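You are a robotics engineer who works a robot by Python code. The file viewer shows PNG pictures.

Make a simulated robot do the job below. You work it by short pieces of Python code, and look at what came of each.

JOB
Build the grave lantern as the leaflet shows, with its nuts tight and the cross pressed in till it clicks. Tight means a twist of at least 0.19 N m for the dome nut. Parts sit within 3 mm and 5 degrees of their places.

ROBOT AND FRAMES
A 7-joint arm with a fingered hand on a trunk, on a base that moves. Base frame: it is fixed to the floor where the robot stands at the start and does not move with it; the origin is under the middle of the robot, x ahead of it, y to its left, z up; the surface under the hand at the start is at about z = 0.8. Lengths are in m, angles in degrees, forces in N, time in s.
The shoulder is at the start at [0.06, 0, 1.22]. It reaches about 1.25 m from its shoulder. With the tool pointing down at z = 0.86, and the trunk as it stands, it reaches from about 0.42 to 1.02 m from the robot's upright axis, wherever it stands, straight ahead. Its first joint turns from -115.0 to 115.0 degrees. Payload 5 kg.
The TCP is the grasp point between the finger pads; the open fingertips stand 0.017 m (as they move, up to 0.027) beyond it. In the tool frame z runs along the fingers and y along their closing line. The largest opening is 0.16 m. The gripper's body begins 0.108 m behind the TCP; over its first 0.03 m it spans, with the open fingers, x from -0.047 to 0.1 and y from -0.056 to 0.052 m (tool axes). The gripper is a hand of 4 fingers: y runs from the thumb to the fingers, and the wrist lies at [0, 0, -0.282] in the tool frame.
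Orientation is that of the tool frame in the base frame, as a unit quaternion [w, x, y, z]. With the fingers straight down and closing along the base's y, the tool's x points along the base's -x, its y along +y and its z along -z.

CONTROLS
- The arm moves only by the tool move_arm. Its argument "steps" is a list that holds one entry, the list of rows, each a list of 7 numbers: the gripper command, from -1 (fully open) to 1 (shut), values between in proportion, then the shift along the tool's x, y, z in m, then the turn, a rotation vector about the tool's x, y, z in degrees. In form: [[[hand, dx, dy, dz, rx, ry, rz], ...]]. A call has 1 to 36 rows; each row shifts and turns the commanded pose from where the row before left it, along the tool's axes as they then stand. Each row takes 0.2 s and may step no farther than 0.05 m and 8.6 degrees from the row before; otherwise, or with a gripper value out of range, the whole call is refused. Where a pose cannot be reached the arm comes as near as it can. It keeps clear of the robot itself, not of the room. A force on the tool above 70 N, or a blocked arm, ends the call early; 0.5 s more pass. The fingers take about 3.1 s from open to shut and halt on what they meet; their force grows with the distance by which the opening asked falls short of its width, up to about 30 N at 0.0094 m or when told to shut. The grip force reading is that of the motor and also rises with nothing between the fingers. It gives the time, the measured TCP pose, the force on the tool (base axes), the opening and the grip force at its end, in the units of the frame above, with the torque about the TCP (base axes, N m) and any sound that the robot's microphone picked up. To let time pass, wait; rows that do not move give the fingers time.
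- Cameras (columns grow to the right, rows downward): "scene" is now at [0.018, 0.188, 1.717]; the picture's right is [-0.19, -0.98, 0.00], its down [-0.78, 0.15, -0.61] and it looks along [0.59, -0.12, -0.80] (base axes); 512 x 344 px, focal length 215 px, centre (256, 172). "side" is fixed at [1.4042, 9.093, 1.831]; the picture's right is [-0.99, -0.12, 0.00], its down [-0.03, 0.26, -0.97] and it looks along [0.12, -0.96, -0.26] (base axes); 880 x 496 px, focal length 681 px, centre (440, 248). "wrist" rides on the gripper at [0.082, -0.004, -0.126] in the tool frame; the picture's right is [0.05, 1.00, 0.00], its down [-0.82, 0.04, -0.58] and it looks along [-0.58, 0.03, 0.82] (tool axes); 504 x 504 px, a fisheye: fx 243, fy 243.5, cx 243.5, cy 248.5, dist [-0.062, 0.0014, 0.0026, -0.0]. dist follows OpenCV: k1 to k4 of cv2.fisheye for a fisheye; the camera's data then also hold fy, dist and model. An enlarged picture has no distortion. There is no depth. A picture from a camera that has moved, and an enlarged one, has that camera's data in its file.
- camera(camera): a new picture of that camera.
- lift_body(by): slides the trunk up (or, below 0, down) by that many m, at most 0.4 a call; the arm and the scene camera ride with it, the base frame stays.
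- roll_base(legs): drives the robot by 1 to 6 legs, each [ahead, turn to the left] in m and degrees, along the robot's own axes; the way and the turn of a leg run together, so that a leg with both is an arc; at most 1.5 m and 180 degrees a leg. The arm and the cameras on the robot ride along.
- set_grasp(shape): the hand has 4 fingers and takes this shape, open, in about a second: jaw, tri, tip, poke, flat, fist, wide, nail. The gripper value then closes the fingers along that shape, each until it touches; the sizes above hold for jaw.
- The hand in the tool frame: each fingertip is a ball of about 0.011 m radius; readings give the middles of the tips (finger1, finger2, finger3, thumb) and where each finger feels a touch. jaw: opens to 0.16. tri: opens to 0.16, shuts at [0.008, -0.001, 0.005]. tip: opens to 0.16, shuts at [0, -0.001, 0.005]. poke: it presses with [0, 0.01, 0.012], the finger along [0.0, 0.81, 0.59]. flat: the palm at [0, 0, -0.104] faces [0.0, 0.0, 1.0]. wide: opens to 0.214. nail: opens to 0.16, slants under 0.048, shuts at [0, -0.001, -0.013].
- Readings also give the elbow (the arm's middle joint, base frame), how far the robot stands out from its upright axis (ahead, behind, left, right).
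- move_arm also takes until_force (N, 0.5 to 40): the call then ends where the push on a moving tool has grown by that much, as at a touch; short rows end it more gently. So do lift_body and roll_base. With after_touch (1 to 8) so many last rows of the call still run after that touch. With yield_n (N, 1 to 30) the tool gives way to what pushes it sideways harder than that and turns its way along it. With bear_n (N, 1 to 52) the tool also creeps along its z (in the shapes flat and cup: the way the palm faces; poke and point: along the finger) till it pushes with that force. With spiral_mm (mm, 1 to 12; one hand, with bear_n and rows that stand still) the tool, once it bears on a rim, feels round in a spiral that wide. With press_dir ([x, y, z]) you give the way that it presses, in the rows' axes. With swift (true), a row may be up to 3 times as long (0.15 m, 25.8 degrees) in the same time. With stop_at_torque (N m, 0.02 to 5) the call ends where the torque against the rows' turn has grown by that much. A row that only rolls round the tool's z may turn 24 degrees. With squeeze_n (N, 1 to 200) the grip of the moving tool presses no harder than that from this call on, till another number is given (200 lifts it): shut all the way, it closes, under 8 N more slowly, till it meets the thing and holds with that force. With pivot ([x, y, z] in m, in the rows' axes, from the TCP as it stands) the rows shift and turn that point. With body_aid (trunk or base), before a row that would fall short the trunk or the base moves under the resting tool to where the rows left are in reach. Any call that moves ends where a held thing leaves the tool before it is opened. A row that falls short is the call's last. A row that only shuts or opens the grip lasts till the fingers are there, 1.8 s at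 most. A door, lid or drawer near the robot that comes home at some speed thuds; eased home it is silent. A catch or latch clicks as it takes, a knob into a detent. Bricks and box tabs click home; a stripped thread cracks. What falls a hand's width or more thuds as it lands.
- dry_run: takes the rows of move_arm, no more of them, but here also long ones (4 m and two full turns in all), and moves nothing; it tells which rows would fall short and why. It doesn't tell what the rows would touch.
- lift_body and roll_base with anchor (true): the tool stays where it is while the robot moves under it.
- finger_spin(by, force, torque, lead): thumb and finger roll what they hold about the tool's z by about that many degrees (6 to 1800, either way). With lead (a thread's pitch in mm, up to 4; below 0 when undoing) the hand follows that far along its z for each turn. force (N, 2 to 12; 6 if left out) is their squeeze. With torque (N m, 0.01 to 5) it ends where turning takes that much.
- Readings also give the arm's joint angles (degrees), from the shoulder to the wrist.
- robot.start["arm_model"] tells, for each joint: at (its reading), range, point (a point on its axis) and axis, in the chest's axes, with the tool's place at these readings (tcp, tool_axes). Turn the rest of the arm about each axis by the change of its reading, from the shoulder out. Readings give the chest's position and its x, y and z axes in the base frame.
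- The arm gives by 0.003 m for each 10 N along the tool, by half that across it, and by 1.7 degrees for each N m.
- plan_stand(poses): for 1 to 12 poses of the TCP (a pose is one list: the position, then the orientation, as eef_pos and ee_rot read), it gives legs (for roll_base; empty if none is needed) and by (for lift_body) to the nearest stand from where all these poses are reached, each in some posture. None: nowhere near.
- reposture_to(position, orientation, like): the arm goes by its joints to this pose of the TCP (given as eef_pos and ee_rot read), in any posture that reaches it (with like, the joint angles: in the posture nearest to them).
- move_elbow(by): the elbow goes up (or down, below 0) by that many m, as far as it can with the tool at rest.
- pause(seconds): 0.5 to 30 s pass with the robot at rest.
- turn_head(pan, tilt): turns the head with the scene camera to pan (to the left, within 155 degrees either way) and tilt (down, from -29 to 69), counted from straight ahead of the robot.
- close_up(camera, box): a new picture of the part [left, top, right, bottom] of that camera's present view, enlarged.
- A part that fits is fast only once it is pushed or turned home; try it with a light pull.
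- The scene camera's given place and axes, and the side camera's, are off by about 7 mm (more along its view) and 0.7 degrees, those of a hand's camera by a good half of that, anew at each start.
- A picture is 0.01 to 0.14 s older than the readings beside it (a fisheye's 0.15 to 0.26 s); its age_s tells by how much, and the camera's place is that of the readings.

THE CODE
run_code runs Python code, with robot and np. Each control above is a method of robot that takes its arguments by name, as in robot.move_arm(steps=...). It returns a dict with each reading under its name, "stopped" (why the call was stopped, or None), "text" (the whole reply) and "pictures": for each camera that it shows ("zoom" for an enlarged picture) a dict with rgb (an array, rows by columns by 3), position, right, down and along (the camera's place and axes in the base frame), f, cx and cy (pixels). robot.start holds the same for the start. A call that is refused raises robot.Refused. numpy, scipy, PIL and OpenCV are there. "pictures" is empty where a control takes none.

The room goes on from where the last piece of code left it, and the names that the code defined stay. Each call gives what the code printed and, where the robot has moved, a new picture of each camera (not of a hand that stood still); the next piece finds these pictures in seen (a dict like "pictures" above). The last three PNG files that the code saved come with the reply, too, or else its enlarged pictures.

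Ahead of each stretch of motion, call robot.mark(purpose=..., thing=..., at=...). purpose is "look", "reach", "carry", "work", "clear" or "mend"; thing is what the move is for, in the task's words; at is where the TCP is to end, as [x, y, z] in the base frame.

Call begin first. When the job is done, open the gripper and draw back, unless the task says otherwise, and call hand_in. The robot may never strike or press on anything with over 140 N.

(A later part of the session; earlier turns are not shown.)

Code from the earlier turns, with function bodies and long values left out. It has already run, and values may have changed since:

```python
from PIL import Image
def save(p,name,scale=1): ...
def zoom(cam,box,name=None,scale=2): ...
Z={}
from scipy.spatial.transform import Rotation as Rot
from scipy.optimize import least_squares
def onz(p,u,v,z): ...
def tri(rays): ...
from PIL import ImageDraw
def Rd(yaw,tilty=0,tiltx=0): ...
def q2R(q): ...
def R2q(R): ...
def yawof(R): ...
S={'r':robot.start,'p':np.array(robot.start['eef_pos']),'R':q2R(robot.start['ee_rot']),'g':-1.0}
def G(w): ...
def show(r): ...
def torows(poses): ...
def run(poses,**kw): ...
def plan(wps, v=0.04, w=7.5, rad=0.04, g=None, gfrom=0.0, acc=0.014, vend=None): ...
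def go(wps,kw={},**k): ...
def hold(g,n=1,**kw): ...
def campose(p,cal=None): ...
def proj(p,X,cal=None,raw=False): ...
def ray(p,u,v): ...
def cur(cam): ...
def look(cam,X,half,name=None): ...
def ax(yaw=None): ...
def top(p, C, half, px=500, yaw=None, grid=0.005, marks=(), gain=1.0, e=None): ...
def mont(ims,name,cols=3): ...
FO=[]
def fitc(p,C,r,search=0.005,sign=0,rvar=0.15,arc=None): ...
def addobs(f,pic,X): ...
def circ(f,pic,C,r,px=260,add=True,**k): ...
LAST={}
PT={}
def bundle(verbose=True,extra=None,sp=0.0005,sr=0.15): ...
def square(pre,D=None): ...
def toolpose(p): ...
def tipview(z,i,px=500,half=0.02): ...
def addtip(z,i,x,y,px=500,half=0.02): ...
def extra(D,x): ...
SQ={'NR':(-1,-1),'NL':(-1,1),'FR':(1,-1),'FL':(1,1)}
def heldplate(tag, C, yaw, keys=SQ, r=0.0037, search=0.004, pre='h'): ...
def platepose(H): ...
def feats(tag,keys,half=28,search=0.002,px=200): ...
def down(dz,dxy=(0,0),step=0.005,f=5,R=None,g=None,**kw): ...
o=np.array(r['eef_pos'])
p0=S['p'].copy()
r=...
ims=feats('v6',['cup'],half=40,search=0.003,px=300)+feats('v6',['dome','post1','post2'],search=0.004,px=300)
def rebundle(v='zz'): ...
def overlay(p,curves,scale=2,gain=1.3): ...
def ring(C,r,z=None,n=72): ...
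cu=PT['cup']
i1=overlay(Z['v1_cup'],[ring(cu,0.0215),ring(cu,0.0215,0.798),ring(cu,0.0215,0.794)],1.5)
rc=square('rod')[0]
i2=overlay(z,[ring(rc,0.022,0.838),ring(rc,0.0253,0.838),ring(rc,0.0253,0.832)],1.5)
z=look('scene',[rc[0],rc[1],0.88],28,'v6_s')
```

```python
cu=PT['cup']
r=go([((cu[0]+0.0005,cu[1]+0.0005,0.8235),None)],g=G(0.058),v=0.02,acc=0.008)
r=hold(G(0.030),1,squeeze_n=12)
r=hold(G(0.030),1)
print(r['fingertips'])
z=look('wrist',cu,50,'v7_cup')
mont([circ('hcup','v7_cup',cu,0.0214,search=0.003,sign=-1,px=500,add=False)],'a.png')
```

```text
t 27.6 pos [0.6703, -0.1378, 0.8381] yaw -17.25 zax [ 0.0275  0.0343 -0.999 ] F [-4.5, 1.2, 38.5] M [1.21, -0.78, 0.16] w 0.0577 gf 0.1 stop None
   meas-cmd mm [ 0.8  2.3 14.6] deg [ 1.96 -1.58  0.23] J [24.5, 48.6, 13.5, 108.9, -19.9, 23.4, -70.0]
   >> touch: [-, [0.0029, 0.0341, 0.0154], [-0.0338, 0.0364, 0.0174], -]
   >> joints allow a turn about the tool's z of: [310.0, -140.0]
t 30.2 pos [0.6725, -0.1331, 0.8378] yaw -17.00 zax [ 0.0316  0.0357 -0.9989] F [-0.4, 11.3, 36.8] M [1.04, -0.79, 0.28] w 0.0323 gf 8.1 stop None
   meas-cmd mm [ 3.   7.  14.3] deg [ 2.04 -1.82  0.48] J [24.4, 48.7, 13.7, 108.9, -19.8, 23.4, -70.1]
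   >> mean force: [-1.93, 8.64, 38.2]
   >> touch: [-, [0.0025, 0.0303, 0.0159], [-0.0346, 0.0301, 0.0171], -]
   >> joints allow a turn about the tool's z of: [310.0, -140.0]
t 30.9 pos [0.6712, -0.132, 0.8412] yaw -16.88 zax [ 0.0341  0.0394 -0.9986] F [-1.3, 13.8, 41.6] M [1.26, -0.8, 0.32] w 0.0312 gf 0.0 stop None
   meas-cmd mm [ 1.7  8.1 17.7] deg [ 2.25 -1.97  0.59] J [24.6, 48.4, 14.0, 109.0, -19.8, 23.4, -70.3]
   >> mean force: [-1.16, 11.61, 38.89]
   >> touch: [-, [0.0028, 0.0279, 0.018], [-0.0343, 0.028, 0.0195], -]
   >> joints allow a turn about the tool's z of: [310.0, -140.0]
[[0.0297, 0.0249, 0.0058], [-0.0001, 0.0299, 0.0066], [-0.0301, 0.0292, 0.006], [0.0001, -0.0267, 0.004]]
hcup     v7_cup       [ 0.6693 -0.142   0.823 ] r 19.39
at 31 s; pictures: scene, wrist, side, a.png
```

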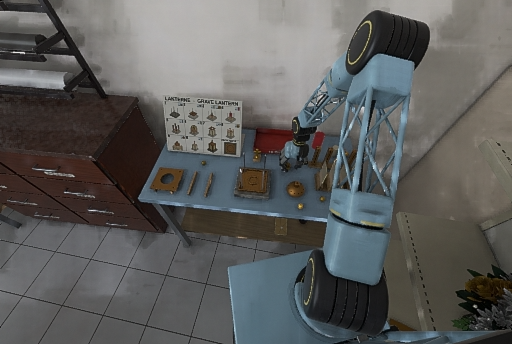

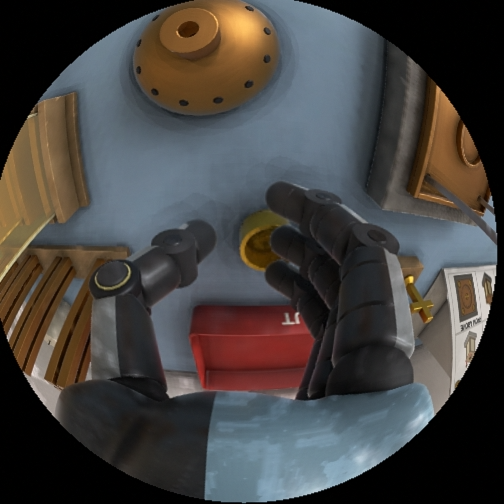

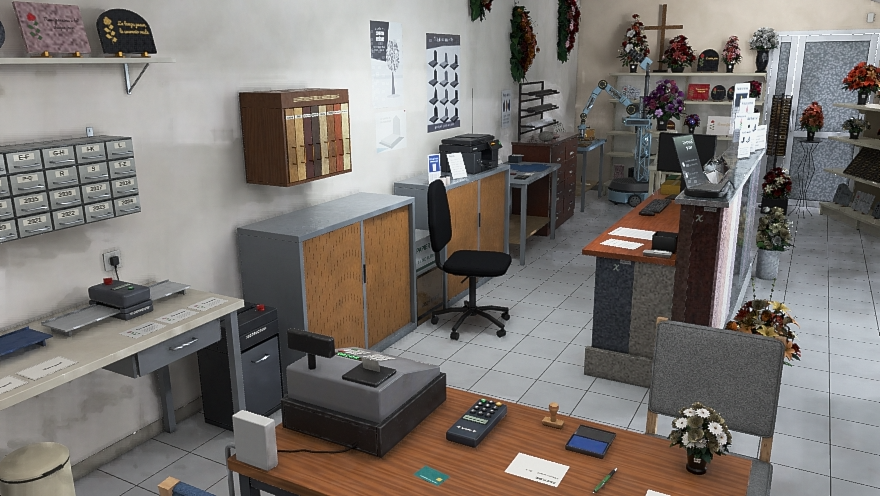

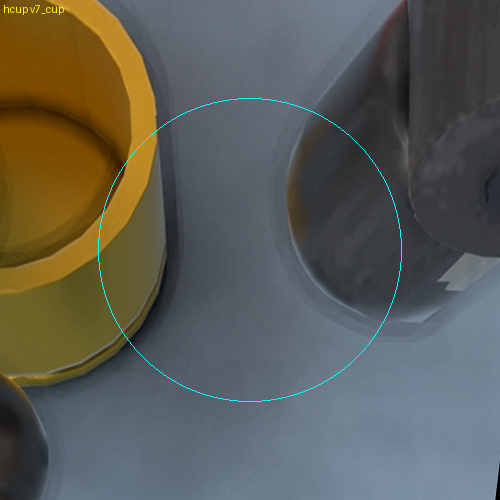

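```python
robot.mark(purpose="mend",thing="candle cup",at=[0.6695,-0.140,0.868])
p0=S['p'].copy()
ps=[(p0+[0,0,dz],S['R'],G(0.030) if dz<0.025 else G(0.066)) for dz in (0.008,0.02,0.032,0.041,0.045)]
r=run(ps)
A,B=ax()
X=PT['cup']+0.016*A+0.034*B
z=look('wrist',X,60,'v8_cup')
z2=look('scene',X,28,'v8_s'); z2['dp'],z2['dr']=Z['s_pl']['dp'],Z['s_pl']['dr']
mont([top(z,X,0.045,600),top(z2,X,0.045,600)],'a.png')
```

```text
t 32.4 pos [0.6686, -0.1399, 0.87] yaw -17.61 zax [-0.0014  0.0043 -1.    ] F [-0.9, -0.4, 0.5] M [0.0, 0.01, -0.01] w 0.0647 gf 0.1 stop None
   meas-cmd mm [-0.9  0.2  1.5] deg [ 0.24  0.08 -0.11] J [23.2, 45.4, 12.9, 109.1, -19.6, 27.6, -68.9]
   >> joints allow a turn about the tool's z of: [310.0, -140.0]
at 32 s; pictures: scene, wrist, side, a.png
```

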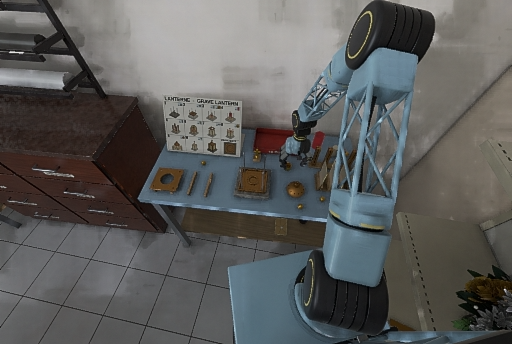

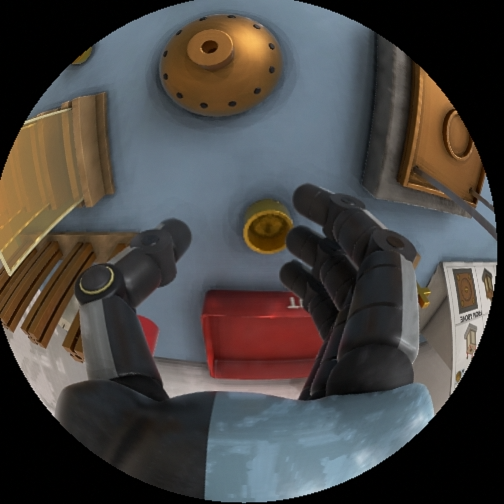

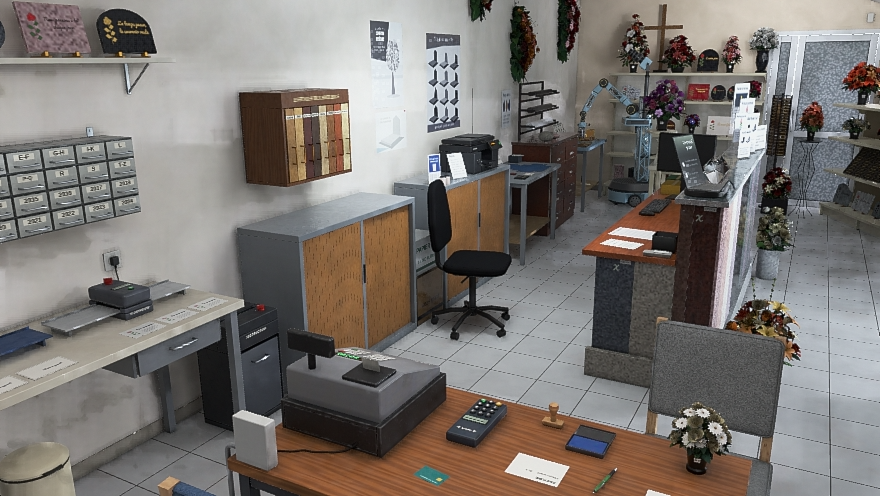

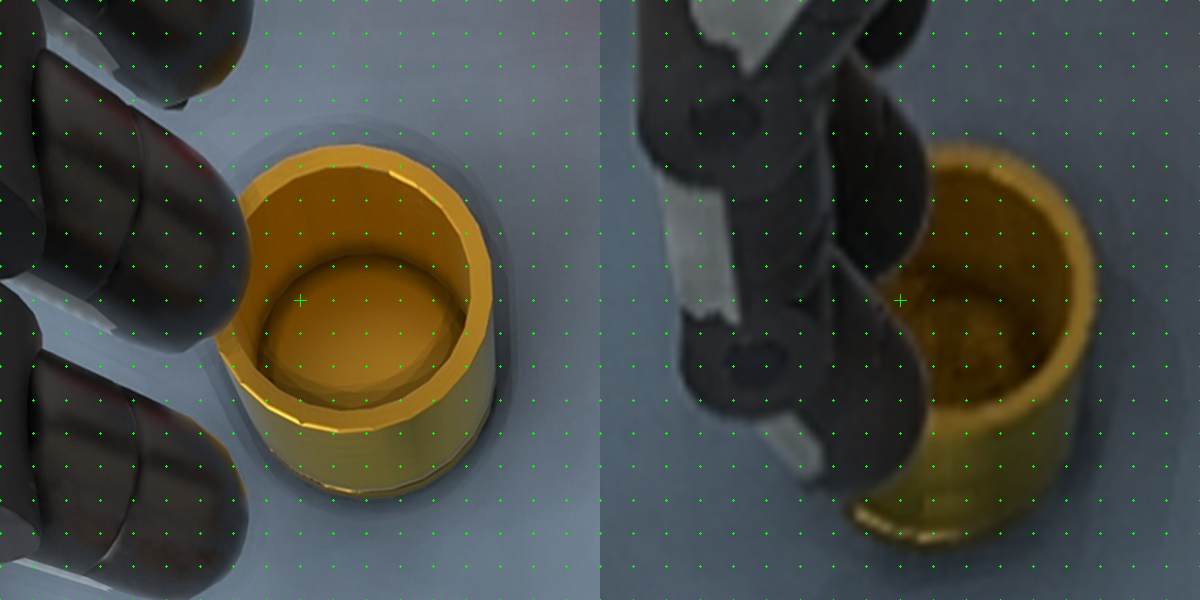

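```python
i1=circ('cup2','v8_cup',X+0.002*A-0.0075*B,0.0214,search=0.003,sign=-1,px=300,add=False,rvar=0.04)
cu=LAST['cup2'].copy()
robot.mark(purpose="reach",thing="candle cup",at=[float(cu[0]),float(cu[1]),0.8235])
r=go([((cu[0],cu[1],0.862),None),((cu[0],cu[1],0.848),None)],v=0.02,acc=0.008,rad=0.012)
z=look('wrist',cu,60,'v9_cup')
i2=circ('cup2','v9_cup',cu,0.0214,search=0.004,sign=-1,px=300,add=False,rvar=0.04)
mont([i1,i2],'a.png')
d=LAST['cup2']-cu
if np.linalg.norm(d)<0.003:
    r=down(0.848-0.8235,(d[0]/2,d[1]/2),f=4)
```

```text
cup2     v8_cup       [ 0.6939 -0.1202  0.823 ] r 21.78
t 33.8 pos [0.6925, -0.1199, 0.8468] yaw -17.61 zax [-0.0014  0.0043 -1.    ] F [0.1, -0.5, -0.8] M [-0.02, -0.01, 0.01] w 0.0652 gf 0.1 stop None
   meas-cmd mm [-1.4  0.3 -1.2] deg [ 0.24  0.08 -0.11] J [20.3, 48.7, 12.4, 105.5, -19.6, 28.0, -67.0]
   >> joints allow a turn about the tool's z of: [310.0, -140.0]
cup2     v9_cup       [ 0.6932 -0.1195  0.823 ] r 21.25
t 35.2 pos [0.6927, -0.1187, 0.8234] yaw -17.61 zax [-0.0014  0.0043 -1.    ] F [-0.1, -0.5, -0.3] M [0.01, 0.01, 0.03] w 0.0652 gf 0.1 stop None
   meas-cmd mm [-0.8  1.2 -0.1] deg [ 0.24  0.08 -0.11] J [19.8, 50.9, 11.6, 105.0, -20.1, 26.2, -66.5]
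   >> joints allow a turn about the tool's z of: [310.0, -140.0]
at 35 s; pictures: scene, wrist, side, a.png
```

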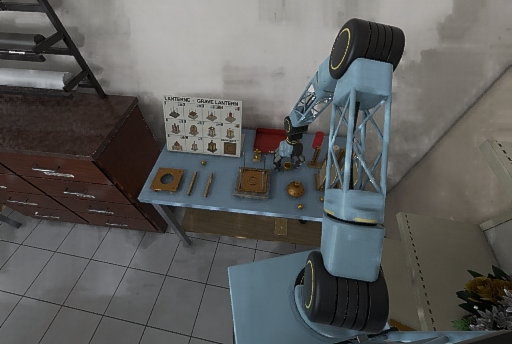

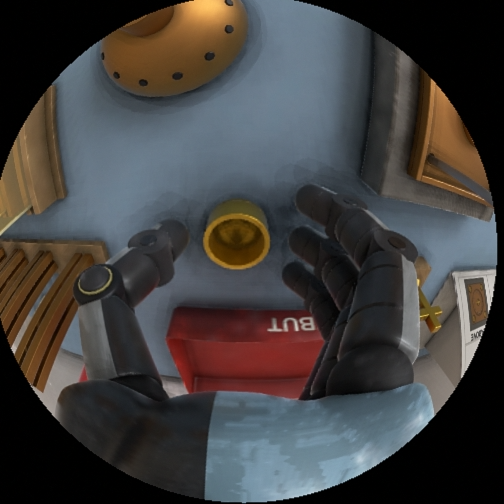

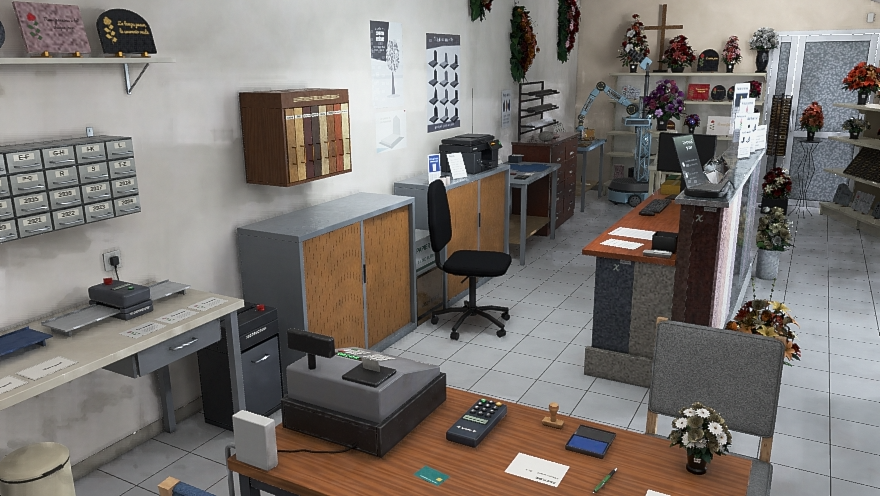

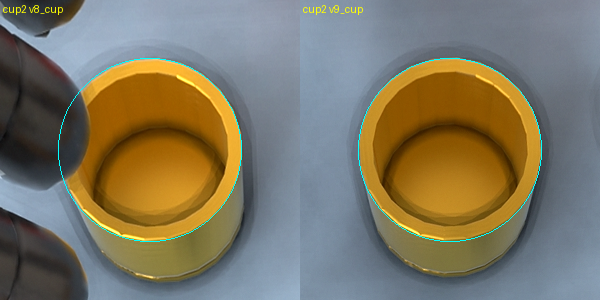

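```python
r=hold(G(0.030),1,squeeze_n=12)
print(r['fingertips'])
z=look('wrist',cu,50,'v10_cup')
mont([circ('hcup','v10_cup',cu,0.0214,search=0.003,sign=-1,px=500,add=False,rvar=0.04)],'a.png')
```

```text
t 36.8 pos [0.6928, -0.1188, 0.8232] yaw -17.61 zax [-0.0011  0.0062 -1.    ] F [-0.7, -1.2, 1.0] M [0.03, -0.05, 0.01] w 0.0357 gf 12.4 stop None
   meas-cmd mm [-0.7  1.1 -0.3] deg [ 0.36  0.06 -0.11] J [19.8, 50.9, 11.6, 105.0, -20.1, 26.2, -66.6]
   >> mean force: [-0.02, -0.29, 0.23]
   >> touch: [-, [-0.0006, 0.0248, 0.0065], -, [0.0019, -0.0182, 0.0042]]
   >> joints allow a turn about the tool's z of: [310.0, -140.0]
[[0.0304, 0.0236, 0.0048], [0.0004, 0.0327, 0.007], [-0.0301, 0.0241, 0.0048], [-0.0006, -0.0283, 0.0035]]
hcup     v10_cup      [ 0.6961 -0.1174  0.823 ] r 21.76
at 37 s; pictures: scene, wrist, side, a.png
```

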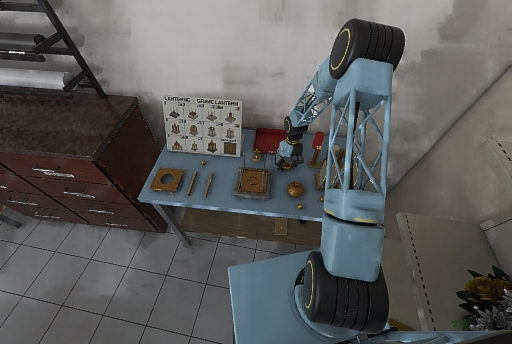

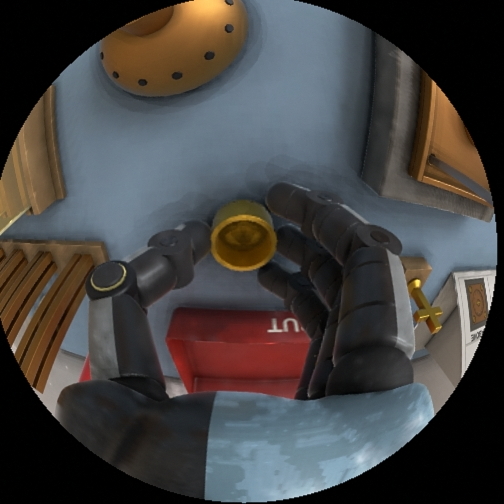

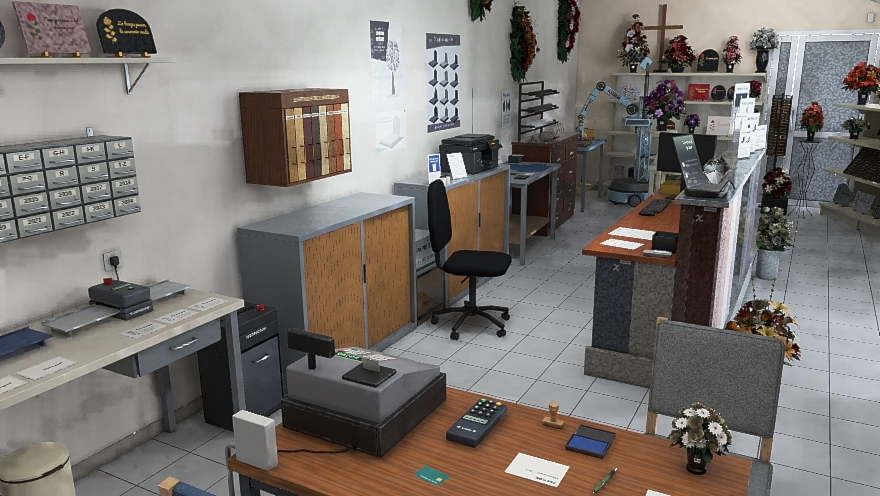

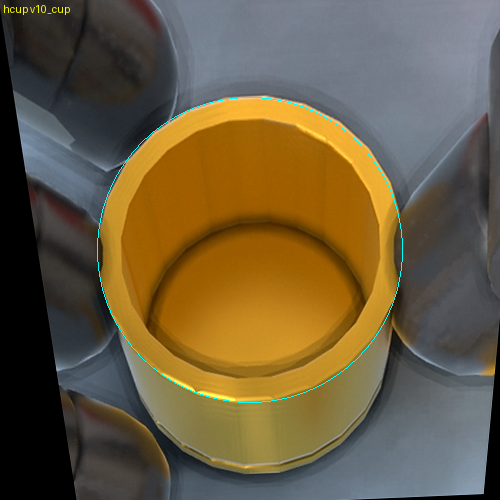

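```python
rc=square('rod')[0]; A,B=ax()
t=rc-0.0013*A-0.0023*B
robot.mark(purpose="carry",thing="candle cup",at=[float(t[0]),float(t[1]),0.857])
p0=S['p'].copy()
r=go([((p0[0],p0[1],1.05),None),((t[0],t[1],1.05),None),((t[0],t[1],0.885),None)],rad=0.05,v=0.035,acc=0.008)
if not r['stopped']: r=down(0.015,f=4)
o=np.array(r['eef_pos'])
z=look('wrist',o+[0,0,-0.012],55,'v11_cup')
hc=o+0.0013*A+0.0023*B
i1=circ('hcup','v11_cup',hc,0.0214,search=0.003,sign=-1,px=500,add=False,rvar=0.04)
hc=LAST['hcup']
mont([overlay(z,[ring(hc,0.0215),ring(hc,0.0215,hc[2]-0.022),ring(rc,0.022,0.8395),ring(rc,0.0253,0.8395)],2)],'a.png')
z2=look('scene',[rc[0],rc[1],0.86],28,'v11_s'); z2['dp'],z2['dr']=Z['s_pl']['dp'],Z['s_pl']['dr']
overlay(z2,[ring(hc,0.0215),ring(hc,0.0215,hc[2]-0.022),ring(rc,0.022,0.8395),ring(rc,0.0253,0.8395)],4).crop((600,300,1500,1100)).save('b.png')
```

```text
t 41.3 pos [0.6196, 0.078, 0.8849] yaw -17.61 zax [-0.0014  0.0043 -1.    ] F [0.6, -0.1, -0.6] M [0.02, -0.01, 0.0] w 0.0341 gf 12.3 stop None
   meas-cmd mm [-1.4  0.4 -0.1] deg [ 0.24  0.08 -0.11] J [3.3, 40.3, 13.3, 118.4, -21.2, 23.5, -45.8]
   >> touch: [-, [-0.001, 0.0236, 0.0061], -, [0.0026, -0.0176, 0.0047]]
   >> joints allow a turn about the tool's z of: [290.0, -160.0]
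t 42.3 pos [0.6219, 0.0781, 0.8704] yaw -17.61 zax [-0.0014  0.0043 -1.    ] F [-0.3, -0.8, -1.3] M [-0.01, 0.01, -0.02] w 0.0341 gf 11.8 stop None
   meas-cmd mm [0.9 0.5 0.4] deg [ 0.24  0.08 -0.11] J [2.6, 41.9, 12.6, 117.9, -21.7, 22.4, -45.4]
   >> touch: [-, [-0.0016, 0.0232, 0.0056], -, [0.0016, -0.0183, 0.0039]]
   >> joints allow a turn about the tool's z of: [290.0, -170.0]
hcup     v11_cup      [0.6234 0.0806 0.8704] r 21.19
at 42 s; pictures: scene, wrist, side, a.png, b.png
```

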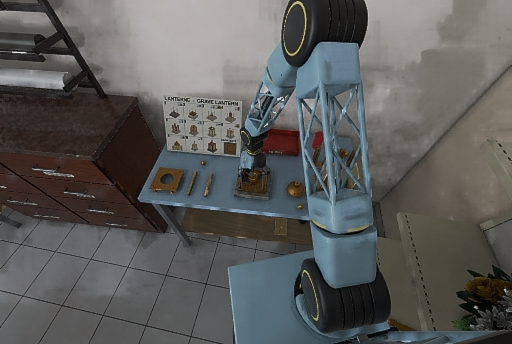

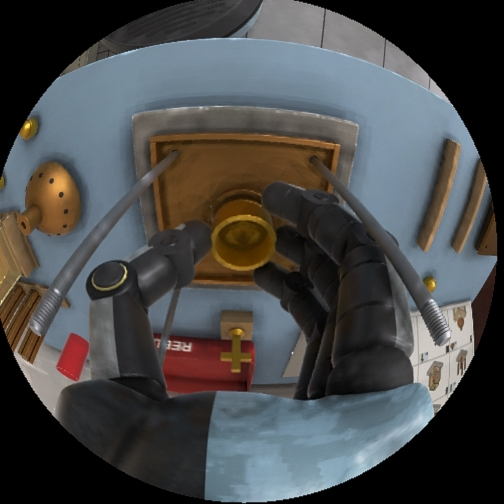

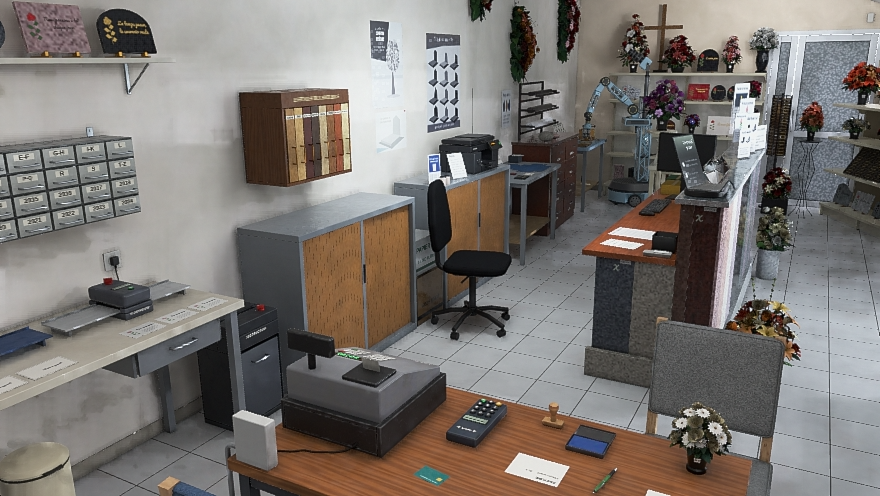

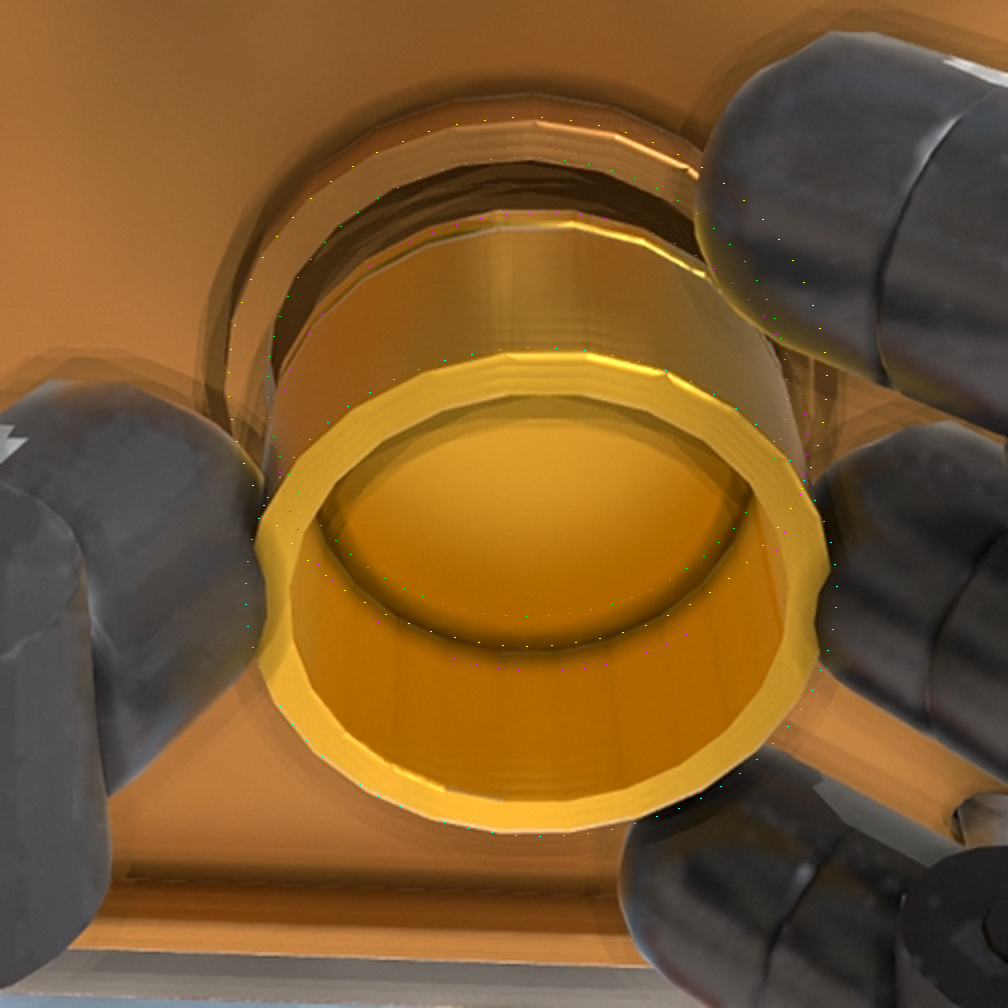

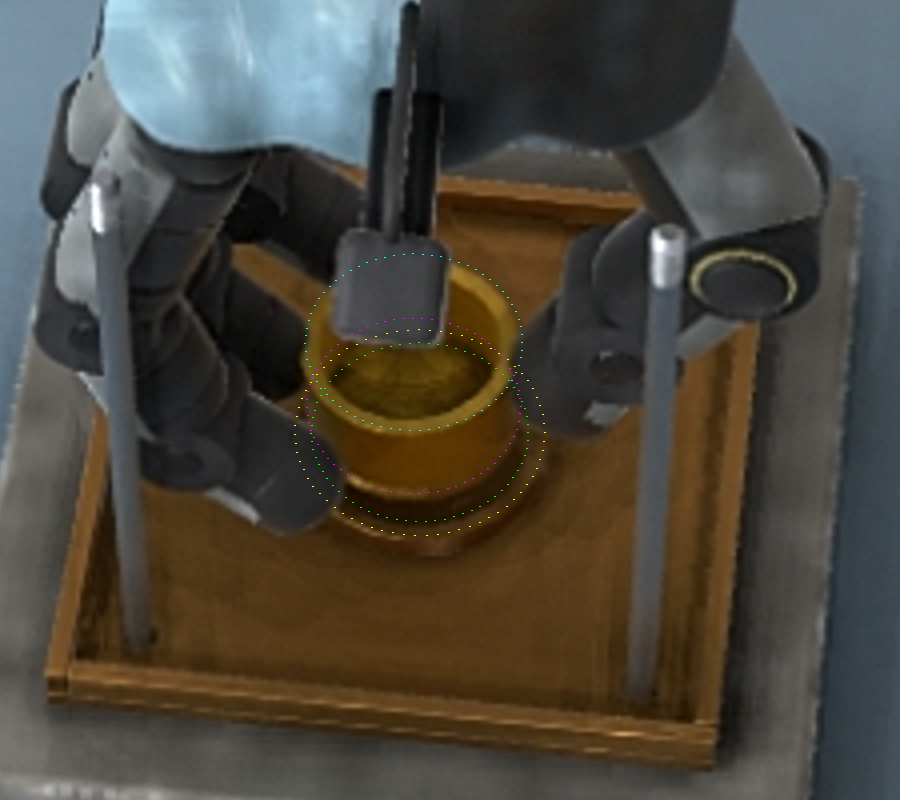

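```python
p0=S['p'].copy(); q=p0+[-0.0005,-0.0015,0]
ps=[(q+[0,0,-dz],S['R'],S['g']) for dz in (0.002,0.005,0.008,0.011,0.013,0.015,0.017,0.019)]
r=run(ps,until_force=4)
z=look('wrist',np.array(r['eef_pos'])+[0,0,-0.012],55,'v12_cup')
hc=np.r_[rc[:2],0.8565]
mont([overlay(z,[ring(hc,0.0215),ring(rc,0.022,0.8395),ring(rc,0.0253,0.8395)],2)],'a.png')
```

```text
t 44.0 pos [0.6213, 0.0769, 0.8615] yaw -17.61 zax [-0.0014  0.0043 -1.    ] F [0.6, 0.1, -0.4] M [-0.01, -0.02, -0.02] w 0.0316 gf 7.4 stop stopped in row 6: the force on the tool changed by as much as was asked; the commanded pose now lies on the row's line, as far along as the tool got
   meas-cmd mm [ 0.8  0.8 10.5] deg [ 0.24  0.08 -0.11] J [2.3, 42.8, 12.1, 117.7, -22.0, 21.5, -45.2]
   >> touch: [-, [-0.0012, 0.0229, 0.0062], -, [0.0021, -0.0194, 0.0049]]
   >> joints allow a turn about the tool's z of: [290.0, -170.0]
   >> stopped in row 6: the force on the tool changed by as much as was asked; the commanded pose now lies on the row's line, as far along as the tool got
at 44 s; pictures: scene, wrist, side, a.png
```

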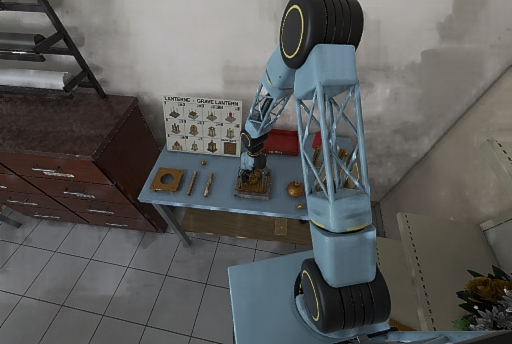

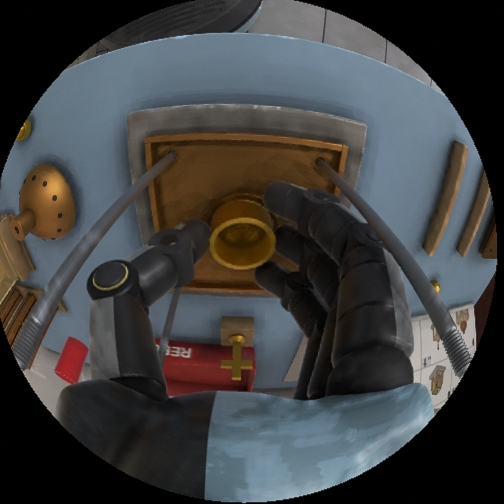

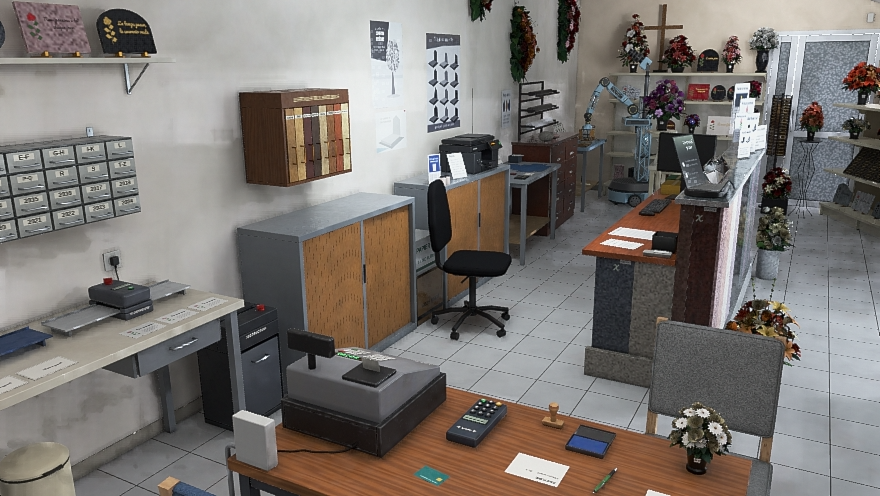

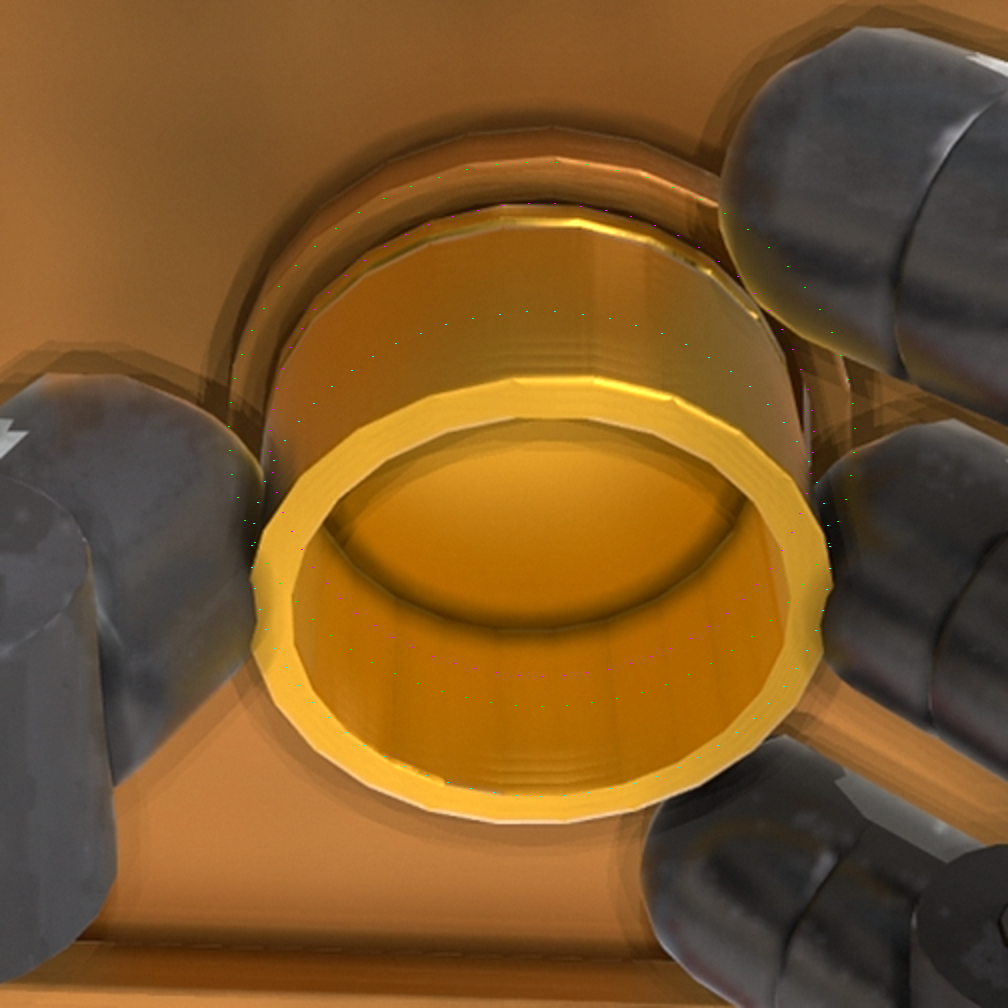

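```python
def run(poses,**kw):
    r=None
    for i in range(0,len(poses),36):
        ch=poses[i:i+36]; pa=S['p'].copy(); r=robot.move_arm(steps=[torows(ch)],**kw)
        S['p'],S['R'],S['g']=ch[-1]; S['r']=r; m=np.array(r['eef_pos'])
        if r['stopped'] and "row's line" in r['stopped']:
            pts=[pa]+[c[0] for c in ch]; best=(1e9,)
            for j in range(len(ch)):
                d=pts[j+1]-pts[j]; t=np.clip((m-pts[j])@d/max(d@d,1e-12),0,1); x=pts[j]+t*d
                if np.linalg.norm(x-m)<best[0]: best=(np.linalg.norm(x-m),x,ch[j][1])
            S['p'],S['R']=best[1],best[2]; show(r); return r
        if r['stopped'] or any(k in kw for k in('bear_n','yield_n')):
            show(r); S['p']=m
            if 'yield_n' in kw or 'stop_at_torque' in kw: S['R']=q2R(r['ee_rot'])
            return r
    show(r); return r
def show(r):
    R=q2R(r['ee_rot']); m=R.as_matrix()
    print('t',r['time_s'],'pos',r['eef_pos'],'yaw %.2f'%yawof(R),'zax',np.round(m[:2,2],4),'F',r['contact_force'],'M',r['moment'],'w',r['width'],'gf',r['gripper_force'],'| err mm',np.round((np.array(r['eef_pos'])-S['p'])*1000,1))
    known=('time_s','eef_pos','ee_rot','contact_force','moment','width','gripper_force','shape','fingertips','joint','elbow','trunk travel','robot x','stands out','chest','head pan')
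    for l in r['text'].split('\n'):
        if l.strip() and not l.startswith(known): print('   >>',l[:400])
S['p']=np.array([q[0],q[1],0.8615])
q2=S['p']+0.0013*A
ps=[(q2+[0,0,-dz],S['R'],S['g']) for dz in (0.0,0.002,0.004,0.006,0.008)]
r=run(ps,until_force=4)
z=look('wrist',np.array(r['eef_pos'])+[0,0,-0.012],55,'v13_cup')
mont([overlay(z,[ring(hc,0.0215),ring(rc,0.022,0.8395),ring(rc,0.0253,0.8395)],2)],'a.png')
```

```text
t 45.3 pos [0.6214, 0.0772, 0.8594] yaw -17.61 zax [-0.0014  0.0043] F [0.2, 1.7, -1.7] M [0.02, 0.01, -0.02] w 0.0317 gf 5.4 | err mm [-0.3  1.5  0. ]
   >> touch: [-, [-0.0006, 0.0233, 0.007], -, [0.0013, -0.0194, 0.0056]]
   >> stopped in row 4: the force on the tool changed by as much as was asked; the commanded pose now lies on the row's line, as far along as the tool got
at 45 s; pictures: scene, wrist, side, a.png
```

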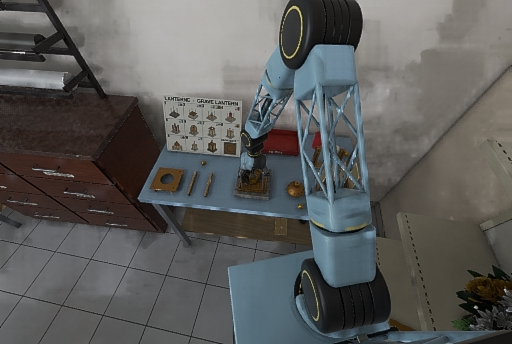

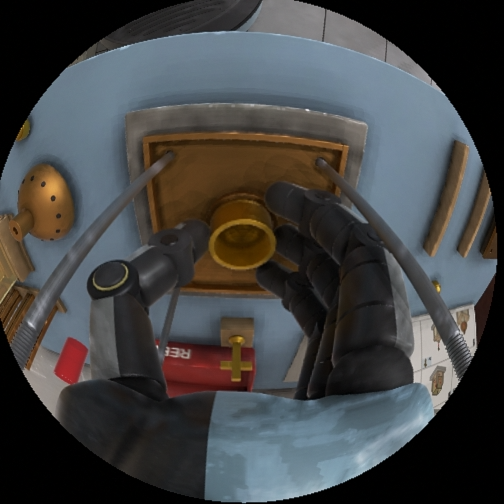

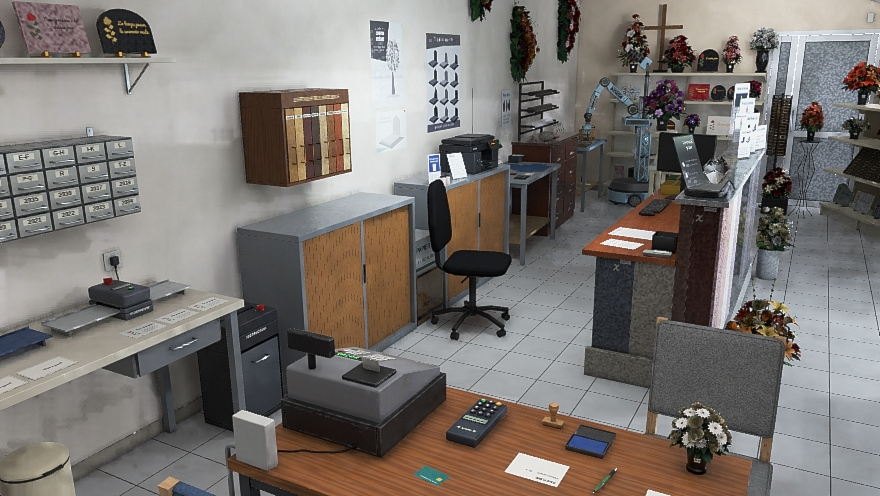

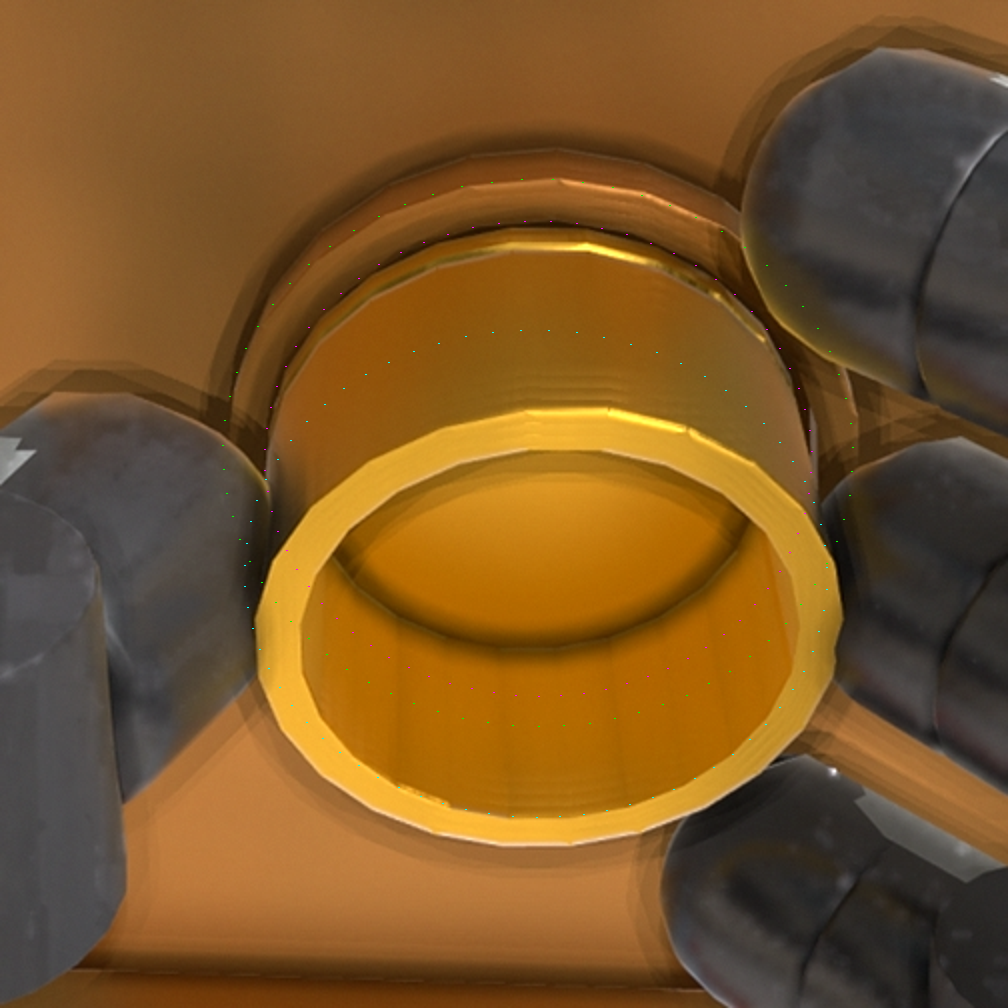

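```python
def circ3(C,r,rv=(0,0),h=0,n=720):
    t=np.linspace(0,2*np.pi,n); L=np.c_[r*np.cos(t),r*np.sin(t),np.full(n,h)]
    A,B=ax(); return np.array(C)+Rot.from_rotvec(rv[0]*A+rv[1]*B).apply(L)
def dcurve(p,curve,pts,scale=2):
    uv=proj(p,curve)*scale; out=[]
    for q in np.array(pts,float):
        i=np.clip(np.argmin(((uv-q)**2).sum(1)),1,len(uv)-2); t=uv[i+1]-uv[i-1]; t/=np.linalg.norm(t); e=q-uv[i]; out.append(t[0]*e[1]-t[1]*e[0])
    return np.array(out)
z=Z['v13_cup']
topo=[(585,408),(540,845),(256,630),(843,620),(690,428),(755,463),(362,463),(430,830),(690,822),(285,545),(300,750),(820,545),(800,745)]
topi=[(560,449),(540,817),(301,630),(797,625),(400,488),(720,488),(398,785),(690,790)]
o=least_squares(lambda x:np.r_[dcurve(z,circ3(x[:3],0.0215,x[3:5]),topo),dcurve(z,circ3(x[:3],x[5],x[3:5]),topi)],[rc[0],rc[1],0.86,0,0.1,0.018],x_scale=[.001]*3+[.02,.02,.001]); x=o.x
print('cup top ab',(x[:3]-rc)@A,(x[:3]-rc)@B,x[2],np.degrees(x[3:5]),x[5],np.abs(o.fun).max())
ri=[(545,222),(390,268),(300,345),(690,268)]; ro=[(558,180),(410,203),(305,265),(700,215),(235,400),(858,440)]
o=least_squares(lambda y:np.r_[dcurve(z,circ3([y[0],y[1],0.8395],y[2]),ri),dcurve(z,circ3([y[0],y[1],0.8395],y[3]),ro)],[rc[0],rc[1],0.022,0.0253],x_scale=0.001); y=o.x
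print('ring ab',(np.r_[y[:2],0]-rc)@A,(np.r_[y[:2],0]-rc)@B,y[2:],np.abs(o.fun).max())
for h in(-0.022,-0.023,-0.024):
    c=circ3(x[:3],0.0215,x[3:5],h); a=(c-rc)@A; print(h,'near',a.min(),c[a.argmin(),2],'far',a.max(),c[a.argmax(),2])
z2=look('scene',[rc[0],rc[1],0.86],28,'v13_s'); z2['dp'],z2['dr']=Z['s_pl']['dp'],Z['s_pl']['dr']
cv=[circ3(x[:3],0.0215,x[3:5],0,72),circ3(x[:3],0.0215,x[3:5],-0.022,72),circ3([y[0],y[1],0.8395],y[2],n=72)]
mont([overlay(z,cv,2),overlay(z2,cv,6).crop((1100,600,1950,1500))],'a.png')
```

```text
cup top ab 0.0027147194754621193 0.001335895509122091 0.8596488780291992 [-2.194   6.3366] 0.018276089207496904 4.7008112329703895
ring ab -3.8794322565979635e-06 0.00028677346980970046 [0.0217 0.0254] 3.939687193442955
-0.022 near -0.02108144057246085 0.8401677624423786 far 0.021655881139818502 0.835427375327366
-0.023 near -0.021191782466535178 0.8391746033003611 far 0.02154553924574417 0.8344342161853486
-0.024 near -0.021302124360609617 0.8381814441583437 far 0.02143519735166973 0.8334410570433312
at 45 s; pictures: none, as the robot has not moved
```

```python
p0=S['p'].copy()
ps=[(p0-da*A-db*B+[0,0,-dz],S['R'],S['g']) for da,db,dz in ((0.0012,0.0005,0.0),(0.0025,0.001,0.001),(0.003,0.001,0.0025),(0.003,0.001,0.004),(0.003,0.001,0.0055))]
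r=run(ps,until_force=5)
z=look('wrist',np.array(r['eef_pos'])+[0,0,-0.012],55,'v14_cup')
mont([overlay(z,[ring(hc,0.0215),ring(rc,0.022,0.8395),ring(rc,0.0253,0.8395)],2)],'a.png')
```

```text
t 46.9 pos [0.6187, 0.0771, 0.8568] yaw -17.61 zax [-0.0011  0.0062] F [0.8, 1.9, 4.0] M [0.04, 0.02, -0.03] w 0.032 gf 6.3 | err mm [0.1 1.4 2.9]
   >> touch: [-, [-0.001, 0.0243, 0.0076], -, [-0.0004, -0.018, 0.0044]]
at 47 s; pictures: scene, wrist, side, a.png
```

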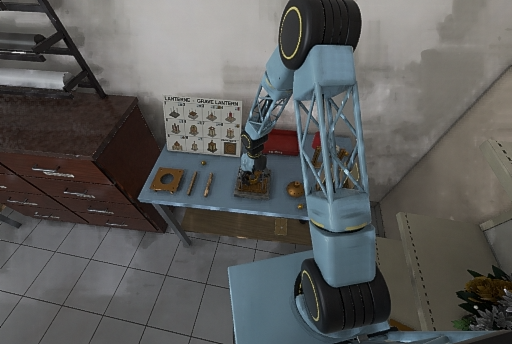

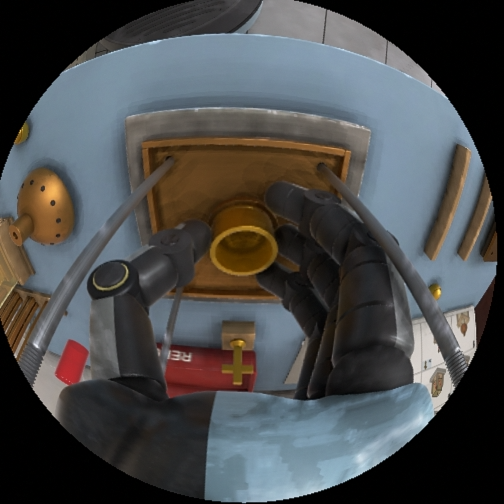

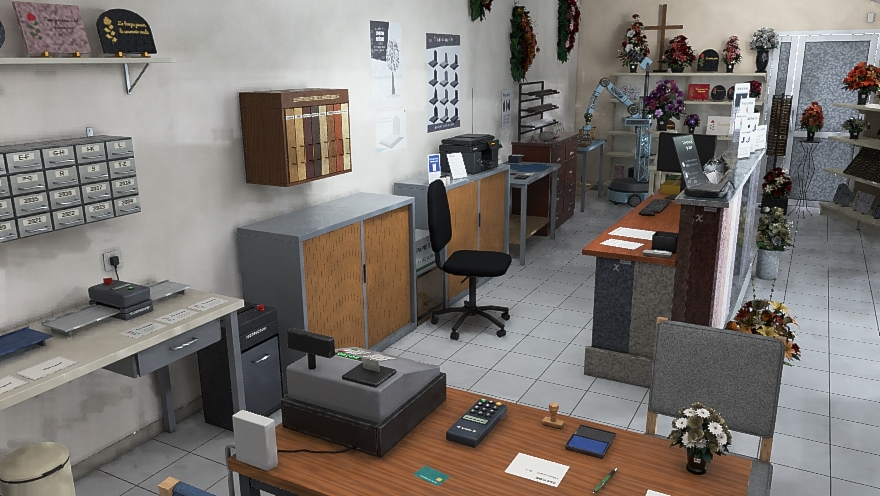

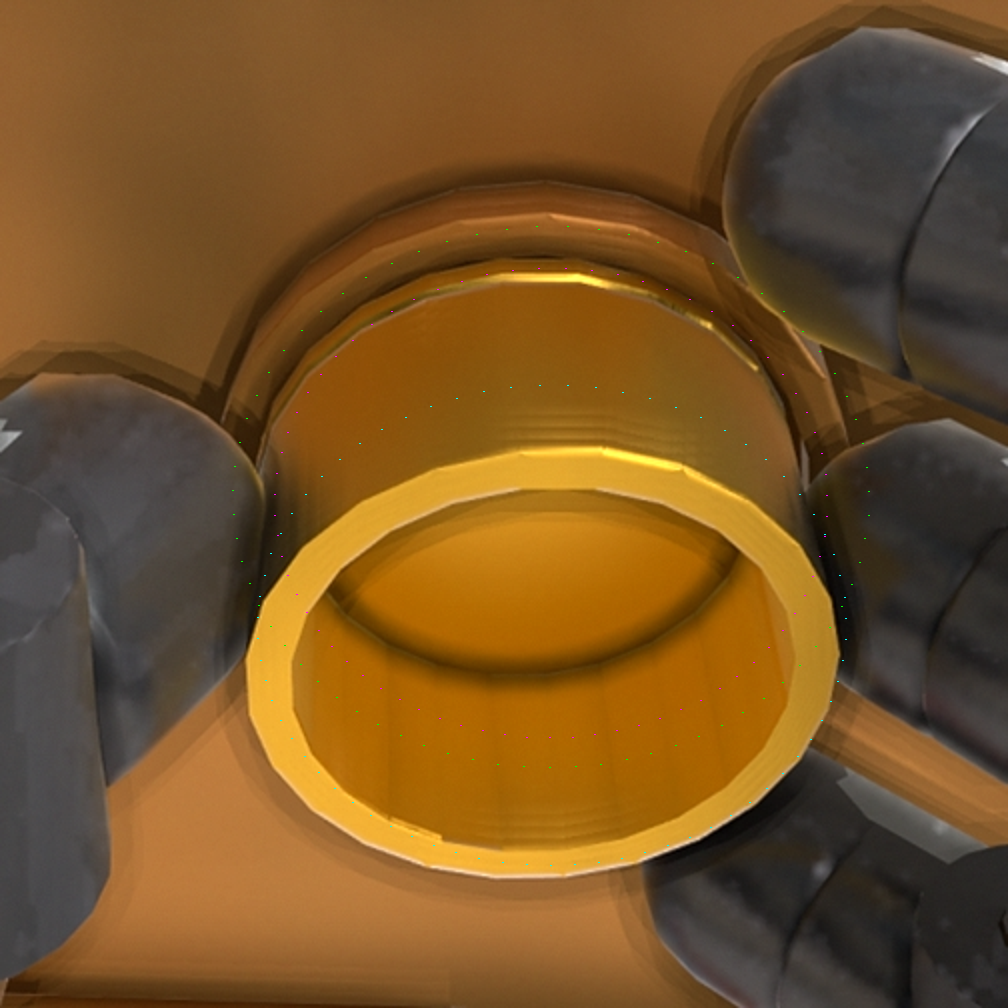

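```python
p0=S['p'].copy()
ps=[(p0+0.0015*A+[0,0,0.003],S['R'],S['g']),(p0+0.003*A+[0,0,0.004],S['R'],S['g']),(p0+0.003*A+[0,0,0.004],S['R'],G(0.052))]
r=run(ps)
z=look('wrist',np.array(r['eef_pos'])+[0,0,-0.012],55,'v15_cup')
mont([overlay(z,[ring(hc,0.0215),ring(rc,0.022,0.8395),ring(rc,0.0253,0.8395)],2)],'a.png')
```

```text
t 48.9 pos [0.6203, 0.0757, 0.8576] yaw -17.61 zax [-0.0014  0.0043] F [-0.3, -0.4, 0.7] M [0.0, 0.01, -0.02] w 0.0534 gf 0.1 | err mm [-1.1  0.9 -0.3]
at 49 s; pictures: scene, wrist, side, a.png
```

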